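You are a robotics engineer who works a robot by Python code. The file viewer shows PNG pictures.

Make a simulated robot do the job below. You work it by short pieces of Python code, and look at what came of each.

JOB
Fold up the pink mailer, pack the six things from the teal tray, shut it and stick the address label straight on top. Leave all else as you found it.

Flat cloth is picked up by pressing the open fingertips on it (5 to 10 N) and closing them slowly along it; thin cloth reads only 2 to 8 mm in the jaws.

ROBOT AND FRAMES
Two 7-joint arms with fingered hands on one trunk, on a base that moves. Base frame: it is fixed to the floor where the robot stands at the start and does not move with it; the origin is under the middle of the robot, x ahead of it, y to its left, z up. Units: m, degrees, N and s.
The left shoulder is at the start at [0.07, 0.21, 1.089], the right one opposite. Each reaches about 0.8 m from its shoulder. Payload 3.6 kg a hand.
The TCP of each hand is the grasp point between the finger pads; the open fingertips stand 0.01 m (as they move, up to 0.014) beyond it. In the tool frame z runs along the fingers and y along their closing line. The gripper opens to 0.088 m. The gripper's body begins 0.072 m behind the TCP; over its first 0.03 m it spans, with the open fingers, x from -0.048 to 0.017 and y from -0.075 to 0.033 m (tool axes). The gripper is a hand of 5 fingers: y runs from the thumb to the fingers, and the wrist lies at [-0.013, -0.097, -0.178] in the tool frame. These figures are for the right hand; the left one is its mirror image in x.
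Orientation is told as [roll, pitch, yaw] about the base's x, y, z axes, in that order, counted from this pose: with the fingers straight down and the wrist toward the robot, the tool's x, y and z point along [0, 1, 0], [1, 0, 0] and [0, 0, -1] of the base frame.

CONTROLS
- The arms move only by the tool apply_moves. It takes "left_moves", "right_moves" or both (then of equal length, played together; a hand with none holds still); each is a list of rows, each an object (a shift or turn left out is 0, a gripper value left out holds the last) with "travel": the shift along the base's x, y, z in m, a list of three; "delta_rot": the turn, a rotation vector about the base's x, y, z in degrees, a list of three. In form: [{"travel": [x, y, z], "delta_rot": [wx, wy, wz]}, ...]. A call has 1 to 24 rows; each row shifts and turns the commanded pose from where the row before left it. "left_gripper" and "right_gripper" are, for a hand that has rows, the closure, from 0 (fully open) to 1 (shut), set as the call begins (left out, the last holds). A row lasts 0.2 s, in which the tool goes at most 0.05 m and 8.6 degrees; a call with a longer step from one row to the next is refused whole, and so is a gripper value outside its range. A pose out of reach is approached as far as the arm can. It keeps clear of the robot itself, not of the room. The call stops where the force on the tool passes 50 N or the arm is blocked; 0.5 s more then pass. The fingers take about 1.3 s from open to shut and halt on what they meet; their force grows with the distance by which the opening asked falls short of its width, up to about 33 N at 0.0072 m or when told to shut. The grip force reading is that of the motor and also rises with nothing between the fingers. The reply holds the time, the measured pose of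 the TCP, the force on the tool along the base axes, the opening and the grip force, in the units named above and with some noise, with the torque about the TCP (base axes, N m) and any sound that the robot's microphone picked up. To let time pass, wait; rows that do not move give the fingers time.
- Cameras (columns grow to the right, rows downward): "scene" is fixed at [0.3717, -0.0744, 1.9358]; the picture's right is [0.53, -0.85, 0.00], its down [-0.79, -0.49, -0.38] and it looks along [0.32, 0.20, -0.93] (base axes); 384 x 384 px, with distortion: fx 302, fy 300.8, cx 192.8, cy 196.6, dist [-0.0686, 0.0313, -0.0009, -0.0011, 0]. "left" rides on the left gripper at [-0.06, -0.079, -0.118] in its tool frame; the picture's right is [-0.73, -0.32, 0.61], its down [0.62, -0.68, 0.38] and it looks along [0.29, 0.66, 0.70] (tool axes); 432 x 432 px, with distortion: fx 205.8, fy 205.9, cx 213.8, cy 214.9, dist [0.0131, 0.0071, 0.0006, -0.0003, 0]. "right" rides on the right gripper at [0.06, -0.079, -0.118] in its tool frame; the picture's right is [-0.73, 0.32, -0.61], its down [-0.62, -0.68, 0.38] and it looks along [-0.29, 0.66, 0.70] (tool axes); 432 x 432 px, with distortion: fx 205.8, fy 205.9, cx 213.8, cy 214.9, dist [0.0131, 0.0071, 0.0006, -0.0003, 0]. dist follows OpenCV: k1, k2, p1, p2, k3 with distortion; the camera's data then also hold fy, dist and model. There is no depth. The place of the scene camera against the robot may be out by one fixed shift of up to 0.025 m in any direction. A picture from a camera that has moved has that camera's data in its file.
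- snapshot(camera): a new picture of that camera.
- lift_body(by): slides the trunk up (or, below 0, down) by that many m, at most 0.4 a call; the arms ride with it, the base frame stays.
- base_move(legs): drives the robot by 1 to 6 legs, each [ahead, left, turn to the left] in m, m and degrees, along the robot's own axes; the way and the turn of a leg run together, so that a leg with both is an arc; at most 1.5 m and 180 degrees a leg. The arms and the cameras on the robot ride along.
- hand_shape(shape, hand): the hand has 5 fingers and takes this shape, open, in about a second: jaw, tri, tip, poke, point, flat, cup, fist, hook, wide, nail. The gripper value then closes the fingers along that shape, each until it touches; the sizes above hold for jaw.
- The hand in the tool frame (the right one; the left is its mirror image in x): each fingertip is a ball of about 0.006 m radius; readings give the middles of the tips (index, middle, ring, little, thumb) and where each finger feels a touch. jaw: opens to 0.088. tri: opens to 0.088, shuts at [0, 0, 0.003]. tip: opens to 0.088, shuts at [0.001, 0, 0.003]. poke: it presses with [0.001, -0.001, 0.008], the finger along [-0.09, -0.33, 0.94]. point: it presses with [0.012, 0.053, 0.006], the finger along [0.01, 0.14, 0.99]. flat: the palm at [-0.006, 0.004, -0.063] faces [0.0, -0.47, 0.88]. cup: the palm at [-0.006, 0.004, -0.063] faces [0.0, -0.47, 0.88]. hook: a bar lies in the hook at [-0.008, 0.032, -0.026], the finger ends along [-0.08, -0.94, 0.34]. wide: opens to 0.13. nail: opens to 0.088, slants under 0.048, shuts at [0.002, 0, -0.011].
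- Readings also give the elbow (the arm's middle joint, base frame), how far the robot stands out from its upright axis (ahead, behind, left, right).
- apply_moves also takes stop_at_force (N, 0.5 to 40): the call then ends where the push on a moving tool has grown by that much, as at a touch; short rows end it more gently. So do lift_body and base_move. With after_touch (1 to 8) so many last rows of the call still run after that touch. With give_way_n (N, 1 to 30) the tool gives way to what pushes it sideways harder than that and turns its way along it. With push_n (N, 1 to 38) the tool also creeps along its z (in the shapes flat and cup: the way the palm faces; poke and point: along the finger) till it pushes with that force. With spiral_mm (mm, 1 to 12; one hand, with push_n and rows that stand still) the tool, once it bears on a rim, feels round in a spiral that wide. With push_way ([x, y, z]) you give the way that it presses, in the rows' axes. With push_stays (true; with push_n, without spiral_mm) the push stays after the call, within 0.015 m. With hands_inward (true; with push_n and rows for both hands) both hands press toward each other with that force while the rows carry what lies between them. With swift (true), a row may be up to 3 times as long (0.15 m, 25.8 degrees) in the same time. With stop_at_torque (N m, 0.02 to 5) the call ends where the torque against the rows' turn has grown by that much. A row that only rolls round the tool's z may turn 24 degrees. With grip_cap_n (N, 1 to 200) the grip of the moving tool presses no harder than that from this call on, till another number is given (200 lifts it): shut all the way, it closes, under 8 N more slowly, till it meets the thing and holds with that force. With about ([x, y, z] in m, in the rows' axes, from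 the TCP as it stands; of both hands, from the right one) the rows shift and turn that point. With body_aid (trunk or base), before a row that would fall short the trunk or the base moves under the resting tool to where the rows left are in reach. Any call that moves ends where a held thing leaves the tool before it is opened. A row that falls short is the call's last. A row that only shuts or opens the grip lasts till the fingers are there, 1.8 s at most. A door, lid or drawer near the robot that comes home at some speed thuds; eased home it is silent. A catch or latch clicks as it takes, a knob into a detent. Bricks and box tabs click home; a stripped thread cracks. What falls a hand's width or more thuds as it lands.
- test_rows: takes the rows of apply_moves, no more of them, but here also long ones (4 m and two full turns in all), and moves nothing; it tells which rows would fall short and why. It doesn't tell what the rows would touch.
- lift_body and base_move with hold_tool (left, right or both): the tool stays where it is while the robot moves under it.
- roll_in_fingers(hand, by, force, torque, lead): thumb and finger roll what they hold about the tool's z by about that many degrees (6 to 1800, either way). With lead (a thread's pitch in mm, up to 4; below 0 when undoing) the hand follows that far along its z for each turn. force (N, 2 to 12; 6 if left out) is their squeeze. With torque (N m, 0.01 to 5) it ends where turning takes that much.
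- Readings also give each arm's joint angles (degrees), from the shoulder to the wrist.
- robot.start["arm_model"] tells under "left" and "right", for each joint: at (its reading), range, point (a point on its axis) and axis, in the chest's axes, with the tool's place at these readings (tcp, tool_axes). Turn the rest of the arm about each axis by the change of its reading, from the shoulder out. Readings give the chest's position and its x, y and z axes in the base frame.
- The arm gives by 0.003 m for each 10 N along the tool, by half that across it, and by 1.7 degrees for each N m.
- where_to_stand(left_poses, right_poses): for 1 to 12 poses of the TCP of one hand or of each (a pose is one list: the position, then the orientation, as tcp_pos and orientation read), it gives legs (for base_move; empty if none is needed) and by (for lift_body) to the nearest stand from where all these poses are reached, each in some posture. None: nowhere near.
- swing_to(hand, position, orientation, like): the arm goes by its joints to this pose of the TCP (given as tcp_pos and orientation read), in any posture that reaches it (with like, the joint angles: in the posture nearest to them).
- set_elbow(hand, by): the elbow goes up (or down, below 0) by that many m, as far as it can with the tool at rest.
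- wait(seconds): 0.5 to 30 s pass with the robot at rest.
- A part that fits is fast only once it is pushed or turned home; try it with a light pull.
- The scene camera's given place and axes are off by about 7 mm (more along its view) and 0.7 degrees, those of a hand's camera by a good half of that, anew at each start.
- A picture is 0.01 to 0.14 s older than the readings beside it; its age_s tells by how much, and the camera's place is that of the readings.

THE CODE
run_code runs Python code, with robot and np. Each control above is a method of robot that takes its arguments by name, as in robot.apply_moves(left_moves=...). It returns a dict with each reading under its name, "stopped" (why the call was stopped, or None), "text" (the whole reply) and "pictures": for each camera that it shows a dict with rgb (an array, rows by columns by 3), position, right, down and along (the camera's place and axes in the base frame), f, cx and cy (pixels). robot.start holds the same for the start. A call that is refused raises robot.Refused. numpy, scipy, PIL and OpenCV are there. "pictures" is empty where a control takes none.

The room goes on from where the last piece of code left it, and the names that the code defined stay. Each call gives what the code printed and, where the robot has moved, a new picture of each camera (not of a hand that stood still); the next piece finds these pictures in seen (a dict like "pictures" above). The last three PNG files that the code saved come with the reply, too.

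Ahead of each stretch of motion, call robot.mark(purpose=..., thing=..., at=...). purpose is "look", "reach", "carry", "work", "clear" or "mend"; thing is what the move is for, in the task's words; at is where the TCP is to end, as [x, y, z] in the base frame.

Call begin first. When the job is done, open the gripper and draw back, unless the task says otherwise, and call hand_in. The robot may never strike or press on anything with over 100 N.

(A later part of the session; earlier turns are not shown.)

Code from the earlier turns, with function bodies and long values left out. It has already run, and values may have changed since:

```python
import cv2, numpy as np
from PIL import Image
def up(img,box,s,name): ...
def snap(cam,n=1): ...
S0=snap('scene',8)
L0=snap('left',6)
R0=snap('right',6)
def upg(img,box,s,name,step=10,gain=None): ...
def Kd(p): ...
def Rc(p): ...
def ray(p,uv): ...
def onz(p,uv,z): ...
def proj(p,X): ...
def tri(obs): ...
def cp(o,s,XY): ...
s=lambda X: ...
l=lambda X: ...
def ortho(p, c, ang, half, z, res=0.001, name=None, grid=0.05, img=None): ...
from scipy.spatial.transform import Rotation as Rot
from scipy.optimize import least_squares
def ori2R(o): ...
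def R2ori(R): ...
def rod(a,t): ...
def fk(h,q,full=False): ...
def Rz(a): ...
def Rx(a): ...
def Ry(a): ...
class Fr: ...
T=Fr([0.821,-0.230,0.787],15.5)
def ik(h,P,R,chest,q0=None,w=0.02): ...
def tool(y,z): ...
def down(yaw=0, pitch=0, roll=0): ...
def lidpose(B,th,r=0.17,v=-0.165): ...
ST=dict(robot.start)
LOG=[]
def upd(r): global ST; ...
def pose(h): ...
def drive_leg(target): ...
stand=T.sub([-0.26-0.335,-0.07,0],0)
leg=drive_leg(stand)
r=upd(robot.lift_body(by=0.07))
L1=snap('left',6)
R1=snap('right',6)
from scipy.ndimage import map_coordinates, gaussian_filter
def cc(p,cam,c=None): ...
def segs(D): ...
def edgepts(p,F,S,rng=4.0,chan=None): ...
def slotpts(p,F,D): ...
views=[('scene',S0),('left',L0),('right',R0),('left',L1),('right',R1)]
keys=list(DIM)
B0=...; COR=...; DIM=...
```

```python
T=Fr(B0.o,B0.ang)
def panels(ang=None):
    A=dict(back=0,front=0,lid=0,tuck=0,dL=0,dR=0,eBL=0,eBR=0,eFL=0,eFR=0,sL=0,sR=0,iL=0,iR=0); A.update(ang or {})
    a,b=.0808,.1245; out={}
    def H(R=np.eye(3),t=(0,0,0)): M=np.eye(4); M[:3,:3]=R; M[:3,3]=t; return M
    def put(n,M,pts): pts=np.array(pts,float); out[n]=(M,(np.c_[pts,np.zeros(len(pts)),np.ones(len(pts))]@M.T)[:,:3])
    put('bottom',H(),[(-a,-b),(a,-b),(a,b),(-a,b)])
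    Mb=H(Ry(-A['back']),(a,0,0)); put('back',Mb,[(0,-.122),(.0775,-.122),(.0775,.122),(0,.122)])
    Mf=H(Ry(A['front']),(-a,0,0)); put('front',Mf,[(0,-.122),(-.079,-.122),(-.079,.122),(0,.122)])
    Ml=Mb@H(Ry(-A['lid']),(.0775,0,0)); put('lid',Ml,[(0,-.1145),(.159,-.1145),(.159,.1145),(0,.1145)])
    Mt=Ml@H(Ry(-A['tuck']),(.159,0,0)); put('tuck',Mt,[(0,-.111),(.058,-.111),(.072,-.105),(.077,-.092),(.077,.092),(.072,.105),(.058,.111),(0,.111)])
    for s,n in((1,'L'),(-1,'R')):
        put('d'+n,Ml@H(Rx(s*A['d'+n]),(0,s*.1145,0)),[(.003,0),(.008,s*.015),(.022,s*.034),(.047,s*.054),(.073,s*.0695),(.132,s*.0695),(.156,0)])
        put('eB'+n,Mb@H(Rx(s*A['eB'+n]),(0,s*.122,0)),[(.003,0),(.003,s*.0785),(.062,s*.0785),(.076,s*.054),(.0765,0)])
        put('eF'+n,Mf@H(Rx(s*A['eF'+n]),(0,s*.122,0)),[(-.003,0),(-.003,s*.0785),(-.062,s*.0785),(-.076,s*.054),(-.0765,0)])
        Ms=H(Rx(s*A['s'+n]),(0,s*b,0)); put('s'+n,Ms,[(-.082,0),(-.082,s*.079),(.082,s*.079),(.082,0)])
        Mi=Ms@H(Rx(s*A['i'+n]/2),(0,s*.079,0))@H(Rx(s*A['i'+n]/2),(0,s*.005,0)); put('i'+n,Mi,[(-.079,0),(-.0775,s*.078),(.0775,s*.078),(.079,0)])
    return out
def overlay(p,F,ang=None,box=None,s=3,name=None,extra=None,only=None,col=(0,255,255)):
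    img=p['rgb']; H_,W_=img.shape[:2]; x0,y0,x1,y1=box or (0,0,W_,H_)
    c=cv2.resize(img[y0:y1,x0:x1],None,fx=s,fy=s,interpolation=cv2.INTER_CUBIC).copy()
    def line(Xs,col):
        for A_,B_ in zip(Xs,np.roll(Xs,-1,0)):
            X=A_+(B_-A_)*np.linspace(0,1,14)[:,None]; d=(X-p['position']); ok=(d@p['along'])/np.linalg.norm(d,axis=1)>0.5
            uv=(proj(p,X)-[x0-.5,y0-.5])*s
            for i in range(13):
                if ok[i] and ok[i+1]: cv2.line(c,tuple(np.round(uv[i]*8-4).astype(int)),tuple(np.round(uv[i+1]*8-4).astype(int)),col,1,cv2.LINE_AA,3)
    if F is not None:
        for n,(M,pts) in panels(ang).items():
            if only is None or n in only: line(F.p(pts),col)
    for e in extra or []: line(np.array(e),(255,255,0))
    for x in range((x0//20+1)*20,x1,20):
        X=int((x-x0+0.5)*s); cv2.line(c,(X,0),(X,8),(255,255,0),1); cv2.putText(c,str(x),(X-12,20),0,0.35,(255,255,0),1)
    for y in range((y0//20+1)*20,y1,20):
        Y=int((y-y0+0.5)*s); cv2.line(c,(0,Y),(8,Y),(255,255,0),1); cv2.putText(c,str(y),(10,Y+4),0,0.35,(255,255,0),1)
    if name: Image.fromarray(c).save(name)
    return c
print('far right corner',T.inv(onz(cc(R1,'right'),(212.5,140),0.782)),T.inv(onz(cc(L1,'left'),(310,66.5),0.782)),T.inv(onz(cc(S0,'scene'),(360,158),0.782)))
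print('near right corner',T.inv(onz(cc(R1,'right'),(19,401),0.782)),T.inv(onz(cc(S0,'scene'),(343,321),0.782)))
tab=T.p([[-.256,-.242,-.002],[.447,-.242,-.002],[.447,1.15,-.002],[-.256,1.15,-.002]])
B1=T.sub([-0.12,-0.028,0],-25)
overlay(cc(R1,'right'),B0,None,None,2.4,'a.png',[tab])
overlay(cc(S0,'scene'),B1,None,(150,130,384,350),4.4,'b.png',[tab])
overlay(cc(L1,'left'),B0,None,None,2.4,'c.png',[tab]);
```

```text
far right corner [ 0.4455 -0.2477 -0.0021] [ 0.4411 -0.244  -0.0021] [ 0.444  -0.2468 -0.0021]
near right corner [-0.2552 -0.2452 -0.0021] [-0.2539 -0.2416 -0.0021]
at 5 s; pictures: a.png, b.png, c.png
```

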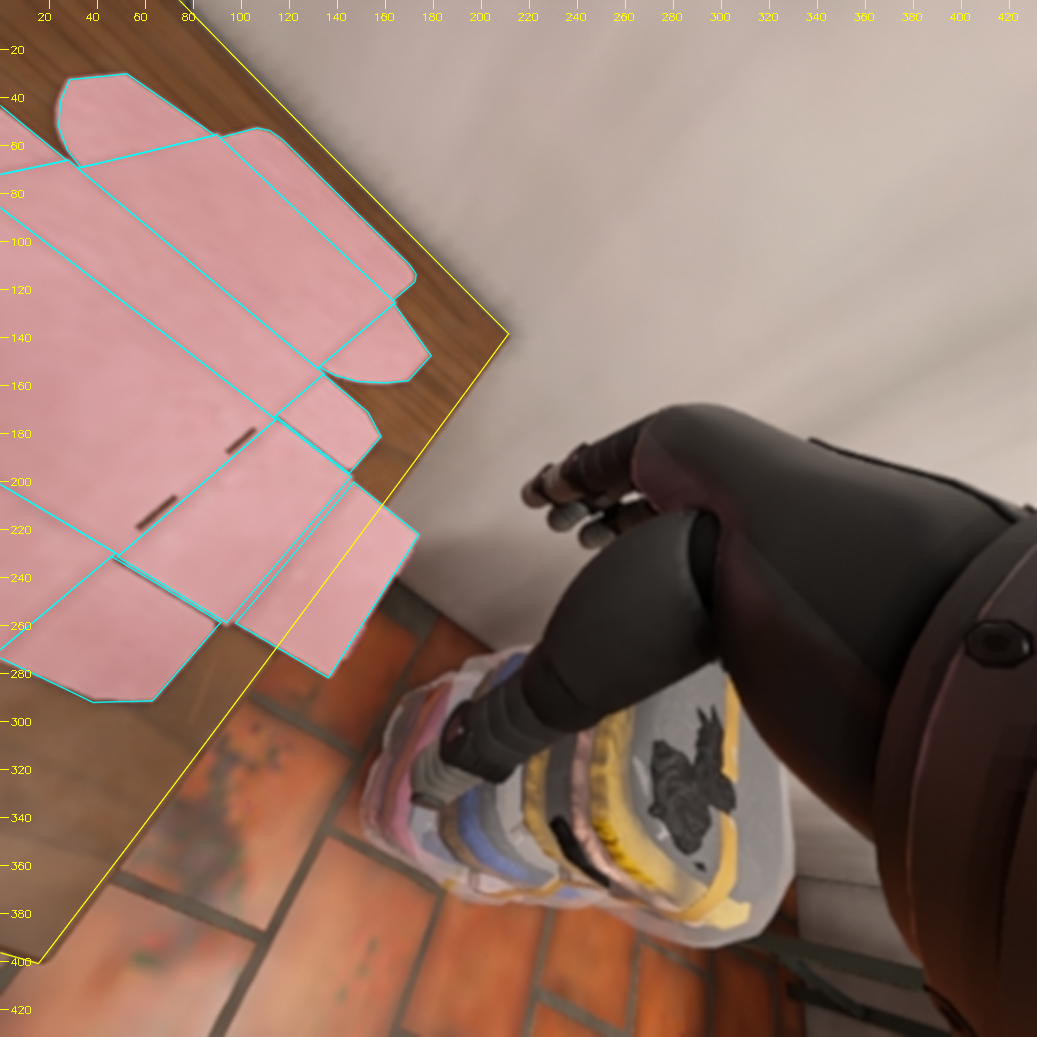

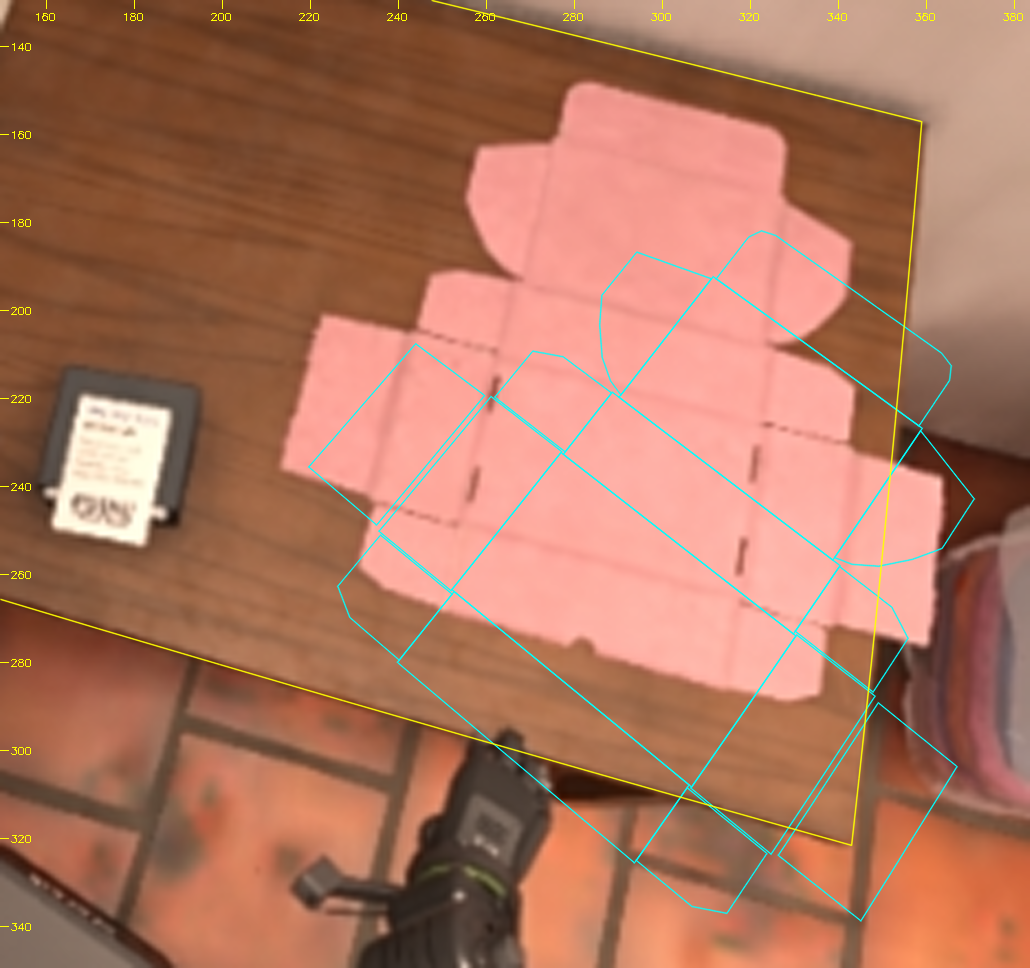

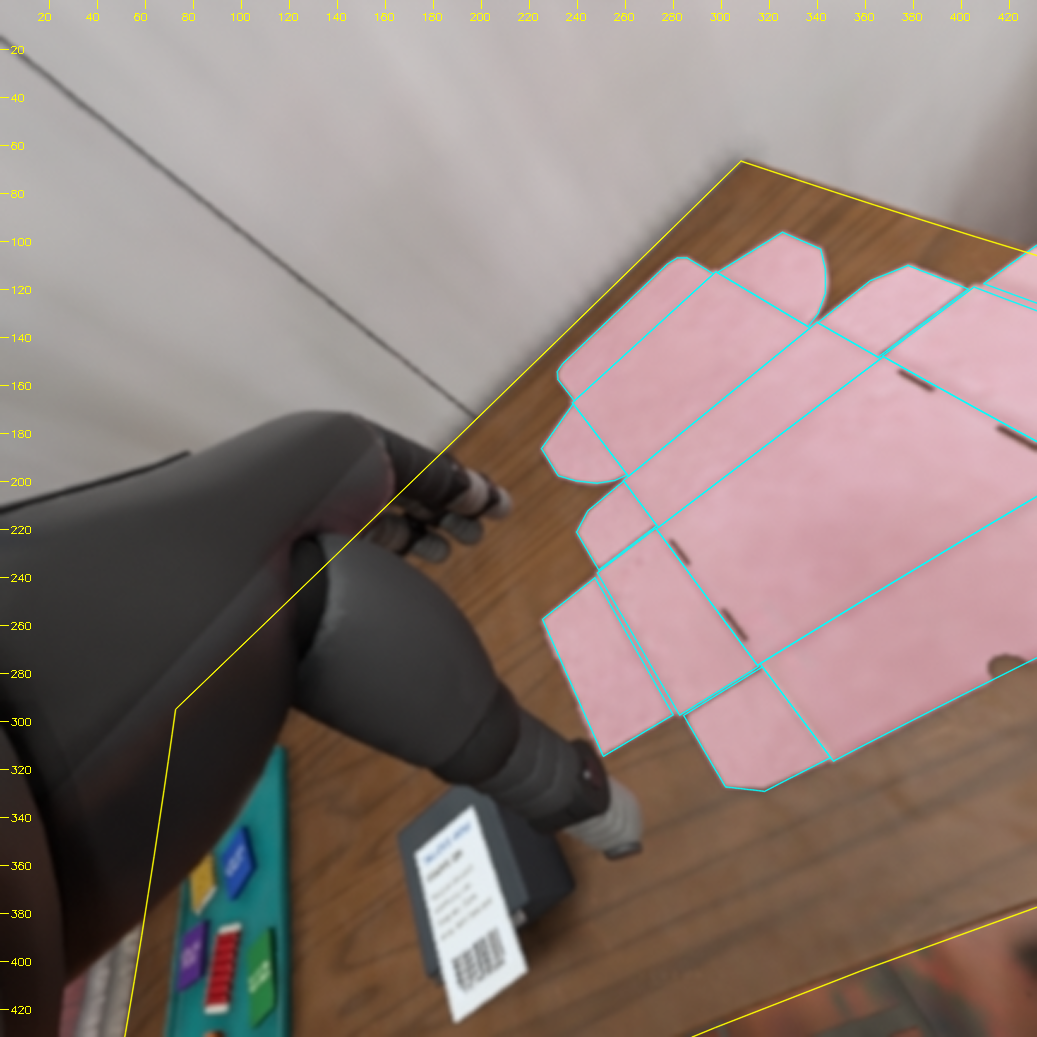

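```python
from scipy.spatial.transform import Slerp
from scipy.interpolate import PchipInterpolator
TE=dict(front=-0.255,right=-0.245)
tab=T.p([[-.255,-.245,-.002],[.444,-.245,-.002],[.444,1.15,-.002],[-.255,1.15,-.002]])
def rv(R): return np.degrees(Rot.from_matrix(R).as_rotvec())
def dense(way,smooth=True,n=40):
    P=np.array([w[0] for w in way],float); Rs=Rot.from_matrix([w[1] for w in way])
    seg=np.array([max(np.linalg.norm(P[i+1]-P[i])/0.05,np.linalg.norm(rv(way[i+1][1]@way[i][1].T))/8.6,1e-4) for i in range(len(way)-1)])
    s=np.r_[0,np.cumsum(seg)]; ss=np.unique(np.r_[np.linspace(0,s[-1],max(int(s[-1]*12),n)),s]); ss=np.clip(ss,0,s[-1])
    PP=PchipInterpolator(s,P)(ss) if smooth and len(way)>2 else np.array([np.interp(ss,s,P[:,i]) for i in range(3)]).T
    return PP,Slerp(s,Rs)(ss)
def resample(way,step=0.04,rot=7.5,n=None,smooth=True,ease=True):
    PP,RR=dense(way,smooth)
    d=np.maximum(np.linalg.norm(np.diff(PP,axis=0),axis=1)/step,np.degrees((RR[1:]*RR[:-1].inv()).magnitude())/rot)+1e-9
    s=np.r_[0,np.cumsum(d)]; need=max(1,int(np.ceil(s[-1]-1e-6)))
    if ease and need>=3: need+=1
    N=need if n is None else n
    w=np.ones(N)
    if ease and N>=4: w[0]=w[-1]=0.5
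    t=np.clip(np.r_[0,np.cumsum(w)]/w.sum()*s[-1],0,s[-1])
    Pn=np.array([np.interp(t,s,PP[:,i]) for i in range(3)]).T; Rn=Slerp(s,RR)(t).as_matrix()
    return list(zip(Pn,Rn))
def torows(ps): return [{'travel':[float(x) for x in ps[i+1][0]-ps[i][0]],'delta_rot':[float(x) for x in rv(ps[i+1][1]@ps[i][1].T)]} for i in range(len(ps)-1)]
def brief(r,hs=('left','right')):
    print('t',r.get('time_s'),'stopped:',r['stopped'])
    for h in hs:
        print(' ',h,r[h+'_tcp_pos'],r[h+'_orientation'],'F',r[h+'_wrist_force'],'M',r[h+'_moment'],'open',r[h+'_opening'],'grip',r[h+'_finger_force'],'q',r[h+'_joint angles'])
    known=('time_s','left_','right_','trunk','robot x','stands out','chest')
    for ln in r['text'].split('\n'):
        if not ln.startswith(known) or 'touch' in ln or 'mean' in ln: print('  |',ln)
def plan(left=None,right=None,step=0.04,rot=7.5,smooth=True,ease=True,start=None):
    W={h:[(start or {}).get(h) or pose(h)]+list(w) for h,w in (('left',left),('right',right)) if w is not None}
    N=max(len(resample(w,step,rot,None,smooth,ease))-1 for w in W.values())
    return {h:torows(resample(w,step,rot,N,smooth,ease)) for h,w in W.items()}
def test(rows):
    N=len(list(rows.values())[0]); k=int(np.ceil(N/24)); out={}
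    for h,rs in rows.items():
        o=[]
        for i in range(0,N,k):
            tr=np.sum([x['travel'] for x in rs[i:i+k]],0); R=np.eye(3)
            for x in rs[i:i+k]: R=Rot.from_rotvec(x['delta_rot'],degrees=True).as_matrix()@R
            o.append({'travel':[float(a) for a in tr],'delta_rot':[float(a) for a in rv(R)]})
        out[h+'_moves']=o
    t=robot.test_rows(**out)['text']; print('TEST',N,'rows:',t); return t
def run(rows,lg=None,rg=None,hold=0,quiet=False,**kw):
    rows={h:rs+[{'travel':[0,0,0]}]*hold for h,rs in rows.items()}
    N=len(list(rows.values())[0]); k=int(np.ceil(N/24)); m=int(np.ceil(N/k))
    for i in range(0,N,m):
        a={h+'_moves':rs[i:i+m] for h,rs in rows.items()}
        if lg is not None: a['left_gripper']=lg
        if rg is not None: a['right_gripper']=rg
        r=upd(robot.apply_moves(**a,**kw))
        if r['stopped']: break
    if not quiet or r['stopped']: brief(r,tuple(rows))
    return r
def go(left=None,right=None,lg=None,rg=None,step=0.04,rot=7.5,smooth=True,ease=True,start=None,**kw):
    return run(plan(left,right,step,rot,smooth,ease,start),lg,rg,**kw)
def mark(p,t,at): robot.mark(purpose=p,thing=t,at=[round(float(x),4) for x in at])
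def tips(h):
    P,R=pose(h); return P+np.array(ST[h+'_fingertips'])@R.T
HL=np.array([-0.022,0.03,0.0]); HR=down(-10)
rows=plan(left=[(B0.p(HL+[-0.02,0.01,0.12]),B0.r(HR)),(B0.p(HL+[0,0,0.025]),B0.r(HR))])
test(rows)
mark('reach','pink mailer',B0.p(HL+[0,0,0.009]))
r=run(rows,lg=0.4); print(r['left_fingertips']); print(B0.inv(tips('left')))
```

```text
TEST 10 rows: every row is in reach
left fingertips at the last pose, as now bent (base frame): [[0.838, -0.212, 0.808], [0.837, -0.198, 0.807], [0.836, -0.184, 0.81], [0.832, -0.172, 0.826], [0.739, -0.218, 0.809]]
t 8.0 stopped: None
  left [0.7867, -0.2127, 0.8112] [-0.3, -0.2, 6.0] F [0.1, 0.0, -0.1] M [-0.01, 0.04, 0.02] open 0.0529 grip 0.1 q [87.7, 28.9, -118.3, 96.0, 40.6, -48.6, 85.2]
  | left joints allow a turn about the tool's z of: [30.0, -100.0]
[[-0.0048, 0.0319, 0.0031], [0.0094, 0.0322, 0.0035], [0.0231, 0.0336, 0.0005], [0.0359, 0.0353, -0.0095], [0.0001, -0.0329, 0.0034]]
[[ 0.0055  0.0207  0.0241]
 [ 0.0083  0.0346  0.0237]
 [ 0.0121  0.0479  0.0266]
 [ 0.0159  0.0603  0.0365]
 [-0.0574  0.0369  0.0236]]
at 8 s; pictures: scene, left
```

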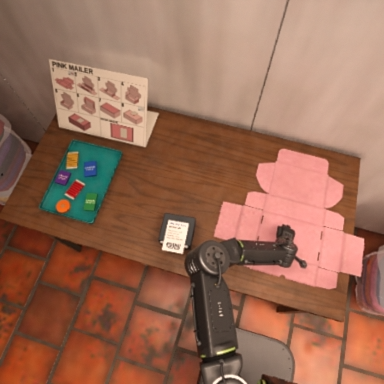

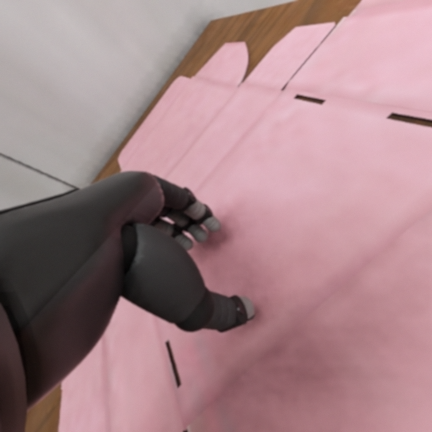

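```python
L2=snap('left',4)
r=run({'left':[{'travel':[0,0,-0.005]}]*3+[{'travel':[0,0,-0.002]}]*6},stop_at_force=3)
print(r['text']); print(B0.inv(tips('left')))
```

```text
t 9.9 stopped: stopped in row 7 (left hand): the force on the tool changed by as much as was asked; the commanded pose now lies on the row's line, as far along as the tool got
  left [0.7899, -0.2135, 0.7932] [-0.3, -0.2, 6.0] F [-0.2, 0.5, -0.7] M [0.01, 0.02, -0.01] open 0.0535 grip 0.0 q [85.0, 28.0, -118.1, 93.4, 38.7, -47.5, 85.5]
  | left joints allow a turn about the tool's z of: [30.0, -100.0]
  | stopped in row 7 (left hand): the force on the tool changed by as much as was asked; the commanded pose now lies on the row's line, as far along as the tool got
time_s: 9.9
left_tcp_pos: [0.7899, -0.2135, 0.7932]
left_orientation: [-0.3, -0.2, 6.0]
left_wrist_force: [-0.2, 0.5, -0.7]
left_moment: [0.01, 0.02, -0.01]
left_opening: 0.0535
left_finger_force: 0.0
left_shape: jaw
left_fingertips: [[-0.0048, 0.0319, 0.0031], [0.0094, 0.0322, 0.0035], [0.0231, 0.0336, 0.0005], [0.0359, 0.0353, -0.0095], [0.0001, -0.0329, 0.0034]]
left_joint angles: [85.0, 28.0, -118.1, 93.4, 38.7, -47.5, 85.5]
left_elbow: [0.5115, -0.0312, 1.1223]
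right_tcp_pos: [0.7866, -0.5147, 1.0604]
right_orientation: [0.0, 0.1, 16.1]
right_wrist_force: [0.1, -0.9, -0.2]
right_moment: [-0.01, -0.03, 0.01]
right_opening: 0.0873
right_finger_force: 0.1
right_shape: jaw
right_fingertips: [[0.0053, 0.0494, 0.0024], [-0.0093, 0.0496, 0.0035], [-0.0226, 0.0503, 0.0002], [-0.0359, 0.047, -0.0161], [0.0, -0.0499, 0.0001]]
right_joint angles: [103.1, 63.0, -88.1, 126.8, 69.5, -81.1, 65.3]
right_elbow: [0.6213, -0.8329, 1.1981]
left joints allow a turn about the tool's z of: [30.0, -100.0]
trunk travel left (down, up): [-0.695, 0.245]
robot x, y, heading: [0.2681, -0.4423, 16.1]
stands out: [0.627, 0.267, 0.406, 0.534]
chest position: [0.2711, -0.4456, 1.1591]
chest axes: [[0.9606, 0.278, -0.003], [-0.278, 0.9606, 0.0006], [0.0031, 0.0003, 1.0]]
stopped in row 7 (left hand): the force on the tool changed by as much as was asked; the commanded pose now lies on the row's line, as far along as the tool got
[[ 0.0084  0.0191  0.0061]
 [ 0.0112  0.033   0.0057]
 [ 0.0149  0.0462  0.0086]
 [ 0.0188  0.0586  0.0185]
 [-0.0546  0.0352  0.0056]]
at 10 s; pictures: scene, left
```

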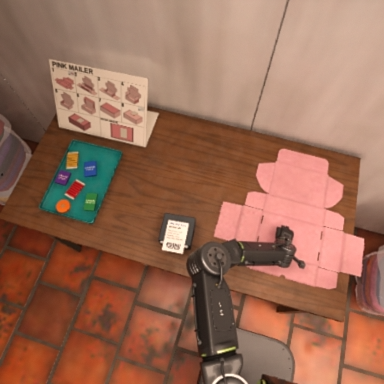

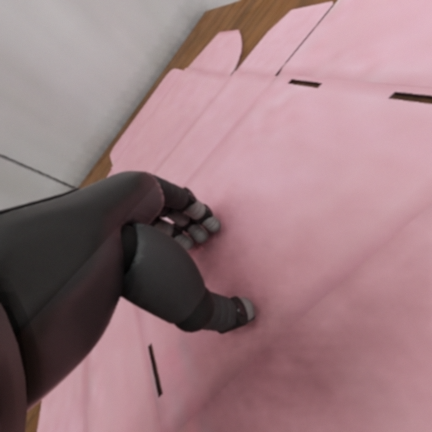

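```python
P,R=pose('left'); hl=B0.inv(P); hr=B0.R.T@R
rows=plan(left=[(B1.p(hl),B1.r(hr))],step=0.015,rot=3)
rows['left']=[{'travel':[0,0,0]}]*3+rows['left']
test(rows)
mark('carry','pink mailer',B1.p(hl))
r=run(rows,push_n=7,push_stays=True,hold=1)
S2=snap('scene',4); R2=snap('right',4); L2=snap('left',4)
overlay(cc(S2,'scene'),B1,None,(150,130,384,350),4,'a.png',[tab])
overlay(cc(R2,'right'),B1,None,None,2,'b.png',[tab]);
```

```text
Traceback (most recent call last):
  File "code14", line 5, in <module>
    test(rows)
    ~~~~^^^^^^
  File "code12", line 42, in test
    for x in rs[i:i+k]: R=Rot.from_rotvec(x['delta_rot'],degrees=True).as_matrix()@R
                                          ~^^^^^^^^^^^^^
KeyError: 'delta_rot'
at 10 s; pictures: none, as the robot has not moved
```

```python
ZR={'travel':[0,0,0],'delta_rot':[0,0,0]}
rows=plan(left=[(B1.p(hl),B1.r(hr))],step=0.015,rot=3)
rows['left']=[ZR]*3+rows['left']
t=test(rows); assert 'every row' in t
mark('carry','pink mailer',B1.p(hl))
r=run(rows,push_n=7,push_stays=True,hold=1)
S2=snap('scene',4); R2=snap('right',4); L2=snap('left',4)
overlay(cc(S2,'scene'),B1,None,(150,130,384,350),4,'a.png',[tab])
overlay(cc(R2,'right'),B1,None,None,2,'b.png',[tab]);
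```

```text
TEST 13 rows: every row is in reach
left fingertips at the last pose, as now bent (base frame): [[0.722, -0.277, 0.79], [0.726, -0.264, 0.79], [0.732, -0.251, 0.793], [0.738, -0.239, 0.803], [0.662, -0.251, 0.79]]
t 13.3 stopped: None
  left [0.6933, -0.2625, 0.7923] [-0.2, -0.4, -18.8] F [0.2, -0.2, 5.1] M [-0.03, -0.11, -0.02] open 0.0365 grip 0.1 q [84.5, 36.0, -120.9, 113.3, 28.2, -42.6, 75.9]
  | left_touch: [[-0.0083, 0.0233, 0.009], [0.0079, 0.0269, 0.0082], -, -, -]
  | left joints allow a turn about the tool's z of: [30.0, -130.0]
at 14 s; pictures: scene, left, a.png, b.png
```

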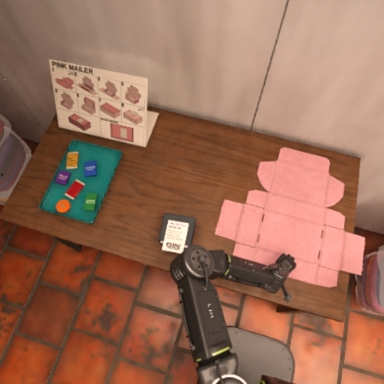

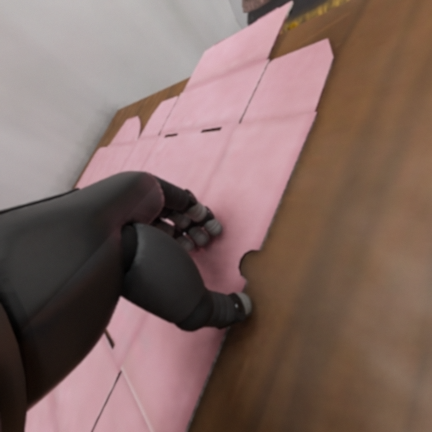

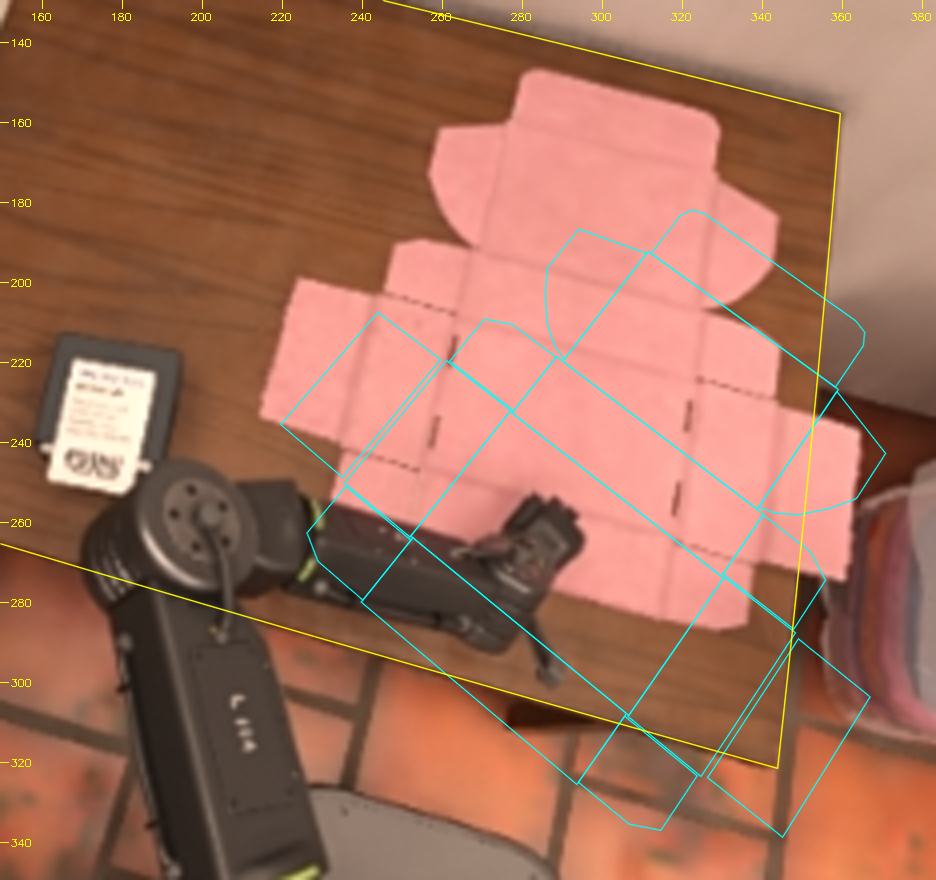

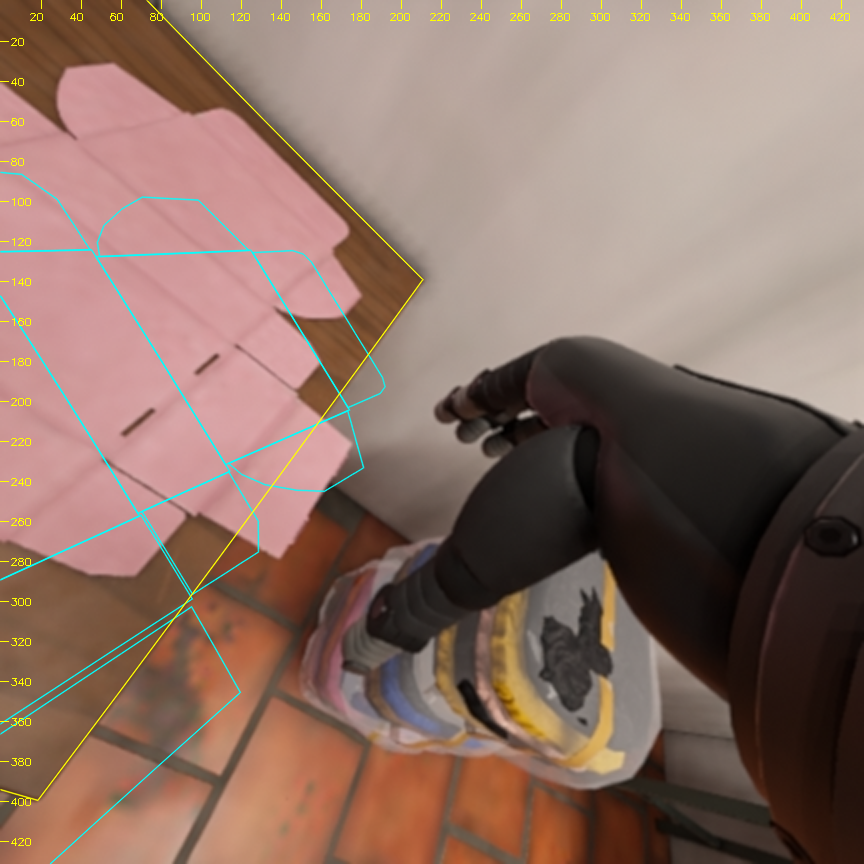

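```python
print(ST['left_fingertips'])
def fitpose(views,F,rng=4.0,S=None,its=3,slots=True):
    S=S or segs(DIM)
    for it in range(its):
        obs=[(cc(p,cam),edgepts(cc(p,cam),F,S,rng),slotpts(cc(p,cam),F,DIM) if slots else []) for cam,p in views]
        def res(x):
            G=Fr([x[0],x[1],F.o[2]],x[2]); r=[]
            for q,E,SL in obs:
                for k in set(e[0] for e in E):
                    p0,p1,n=S[k]; ab=proj(q,G.p([[*p0,0],[*(p0+p1)/2,0],[*p1,0]])); t=ab[2]-ab[0]; t/=np.linalg.norm(t)
                    r+=[np.cross(t,e[1]-ab.mean(0))/0.6 for e in E if e[0]==k]
                for (su,sv),uv in SL: r+=list((proj(q,G.p([su*DIM['su'],sv*DIM['sv'],0]))-uv)/0.25)
            return np.array(r)
        sol=least_squares(res,[F.o[0],F.o[1],F.ang],loss='cauchy',x_scale=[.001,.001,.1]); F=Fr([sol.x[0],sol.x[1],F.o[2]],sol.x[2])
    print('fit',T.inv(F.o),round(F.ang-T.ang,2),'med',np.median(np.abs(sol.fun)).round(2),[(len(o[1]),len(o[2])) for o in obs]); return F
B=fitpose([('scene',S2),('right',R2)],T.sub([0.005,0,0],0))
overlay(cc(L2,'left'),None,None,(160,160,340,400),4,'a.png')
print('basket rim',tri([(cc(S2,'scene'),(361,259)),(cc(R2,'right'),(172,285))]))
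PG=np.array([0.0,-0.271,-0.001]); RG=Rz(-15)@tool([0,0,-1],[0,1,0])
pre=B.p(PG)-B.r(RG)[:,2]*0.05
rows=plan(right=[(pre+T.R@[-0.02,-0.03,0.08],B.r(RG)),(pre,B.r(RG)),(B.p(PG),B.r(RG))])
test(rows)
```

```text
[[-0.0051, 0.0218, 0.0021], [0.0088, 0.0285, 0.0029], [0.0236, 0.0287, -0.0003], [0.0361, 0.0295, -0.0104], [-0.0011, -0.0162, 0.0008]]
fit [ 0.0076 -0.0024  0.    ] -0.36 med 0.17 [(112, 4), (74, 2)]
basket rim (array([ 1.189 , -0.7646,  0.1125]), [0.6, 0.7])
TEST 22 rows: every row is in reach
right fingertips at the last pose, as now bent (base frame): [[0.906, -0.495, 0.734], [0.892, -0.494, 0.733], [0.878, -0.497, 0.733], [0.865, -0.513, 0.735], [0.9, -0.496, 0.833]]
at 14 s; pictures: scene, a.png
```

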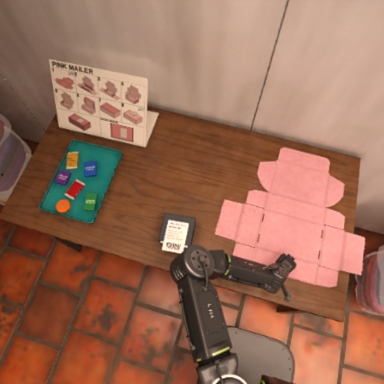

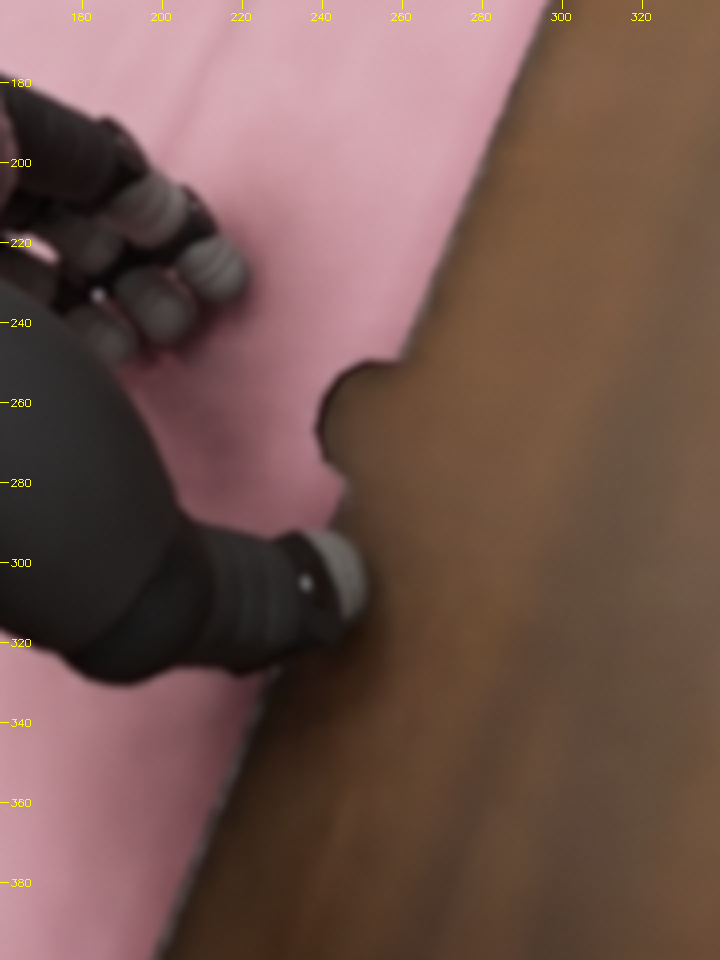

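```python
B1=T.sub([-0.12,-0.033,0],-25)
HL=np.array([-0.03,0.035,0.0])
Pl,Rl=pose('left')
rows=plan(right=[(pre+T.R@[-0.02,-0.03,0.08],B.r(RG)),(pre,B.r(RG))],left=[(Pl+[0,0,0.03],Rl),(B1.p(HL+[0,0,0.045]),B1.r(HR))],rot=8.2)
t=test(rows); assert 'every row' in t
mark('reach','pink mailer (overhanging right flap)',B.p(PG))
r=run(rows,lg=0.4,rg=0.3)
print(B.inv(tips('right')))
R3=snap('right',3); overlay(cc(R3,'right'),B,None,None,2,'a.png',[tab]);
```

```text
TEST 19 rows: every row is in reach
left fingertips at the last pose, as now bent (base frame): [[0.716, -0.275, 0.822], [0.72, -0.262, 0.823], [0.726, -0.249, 0.826], [0.731, -0.237, 0.836], [0.659, -0.25, 0.823]]
right fingertips at the last pose, as now bent (base frame): [[0.906, -0.545, 0.734], [0.892, -0.544, 0.733], [0.878, -0.547, 0.733], [0.865, -0.563, 0.735], [0.901, -0.546, 0.833]]
t 18.1 stopped: None
  left [0.6875, -0.2605, 0.8265] [0.2, 0.4, -19.4] F [0.4, -0.5, 0.8] M [-0.01, 0.0, 0.0] open 0.0537 grip 0.1 q [90.3, 37.7, -120.9, 118.1, 34.6, -44.5, 72.9]
  right [0.9064, -0.548, 0.7792] [-57.6, 89.7, -146.8] F [0.4, -0.1, -0.2] M [0.01, -0.02, 0.01] open 0.0618 grip 0.1 q [53.1, 43.0, -75.8, 40.9, 140.7, -64.9, 73.4]
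  | left joints allow a turn about the tool's z of: [30.0, -140.0]
  | right joints allow a turn about the tool's z of: [10.0, -100.0]
[[-0.0032 -0.3192 -0.0414]
 [-0.0163 -0.317  -0.0423]
 [-0.0303 -0.3153 -0.0422]
 [-0.0457 -0.3233 -0.043 ]
 [-0.0073 -0.3185  0.0322]]
at 18 s; pictures: scene, right, left, a.png
```

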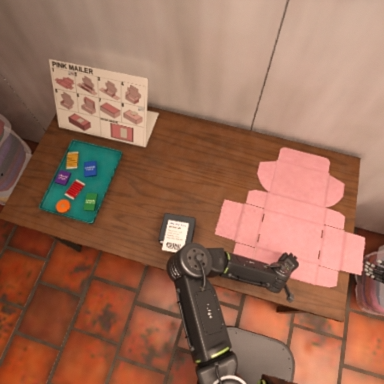

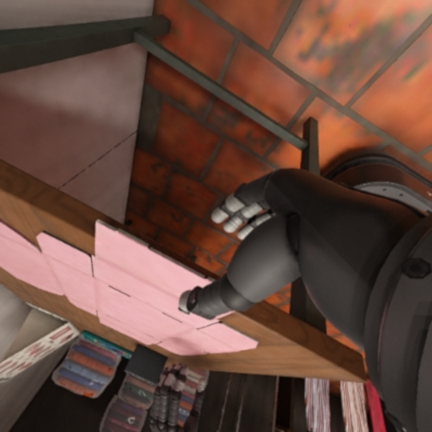

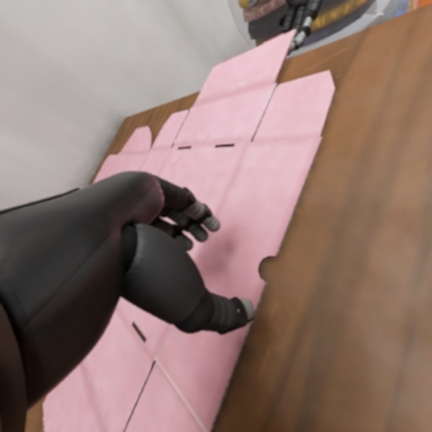

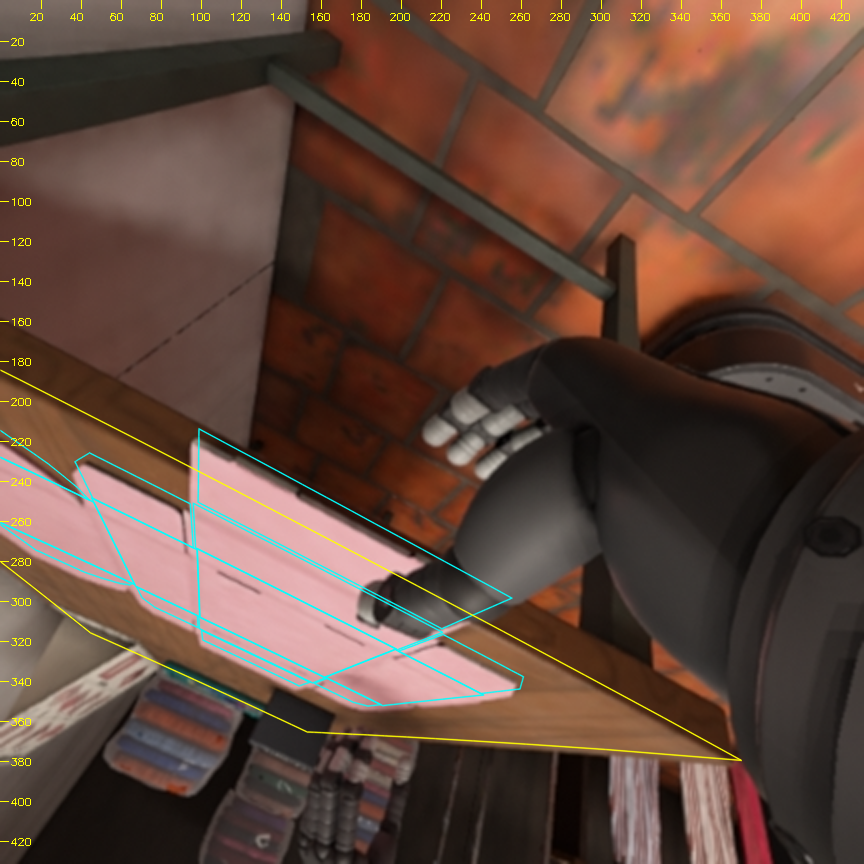

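```python
def camtool(p,h):
    # tool pose implied by a hand camera's given pose
    sg=1 if h=='right' else -1
    Rt0=ori2R(robot.start[h+'_orientation']); p0=robot.start['pictures'][h]
    Rct=Rt0.T@Rc(p0); pt=np.array([sg*0.06,-0.079,-0.118])
    Rt=Rc(p)@Rct.T; return np.array(p['position'])-Rt@pt,Rt
print(camtool(R3,'right')[0],ST['right_tcp_pos'])
L3=snap('left',3)
def showtips(p,h,tp,box,name,s=6,c=None):
    q=cc(p,h,c); P,R=camtool(p,h); X=P+np.array(tp)@R.T
    im=overlay(q,None,None,box,s)
    for x in X:
        uv=(proj(q,x)-[box[0]-.5,box[1]-.5])*s; rad=q['f']*0.006/((x-q['position'])@q['along'])*s
        cv2.circle(im,tuple(np.round(uv).astype(int)),int(rad),(0,255,0),1,cv2.LINE_AA)
    return im
a=showtips(R3,'right',ST['right_fingertips'],(170,190,270,330),None); b=showtips(R3,'right',ST['right_fingertips'],(170,190,270,330),None,c=np.zeros(6))
Image.fromarray(np.hstack([a,b])).save('a.png')
a=showtips(L3,'left',ST['left_fingertips'],(170,190,270,330),None); b=showtips(L3,'left',ST['left_fingertips'],(170,190,270,330),None,c=np.zeros(6))
Image.fromarray(np.hstack([a,b])).save('b.png')
overlay(cc(L3,'left'),B,None,None,2.3,'c.png',[tab]);
```

```text
[ 0.9054 -0.5464  0.7797] [0.9064, -0.548, 0.7792]
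at 18 s; pictures: a.png, b.png, c.png
```

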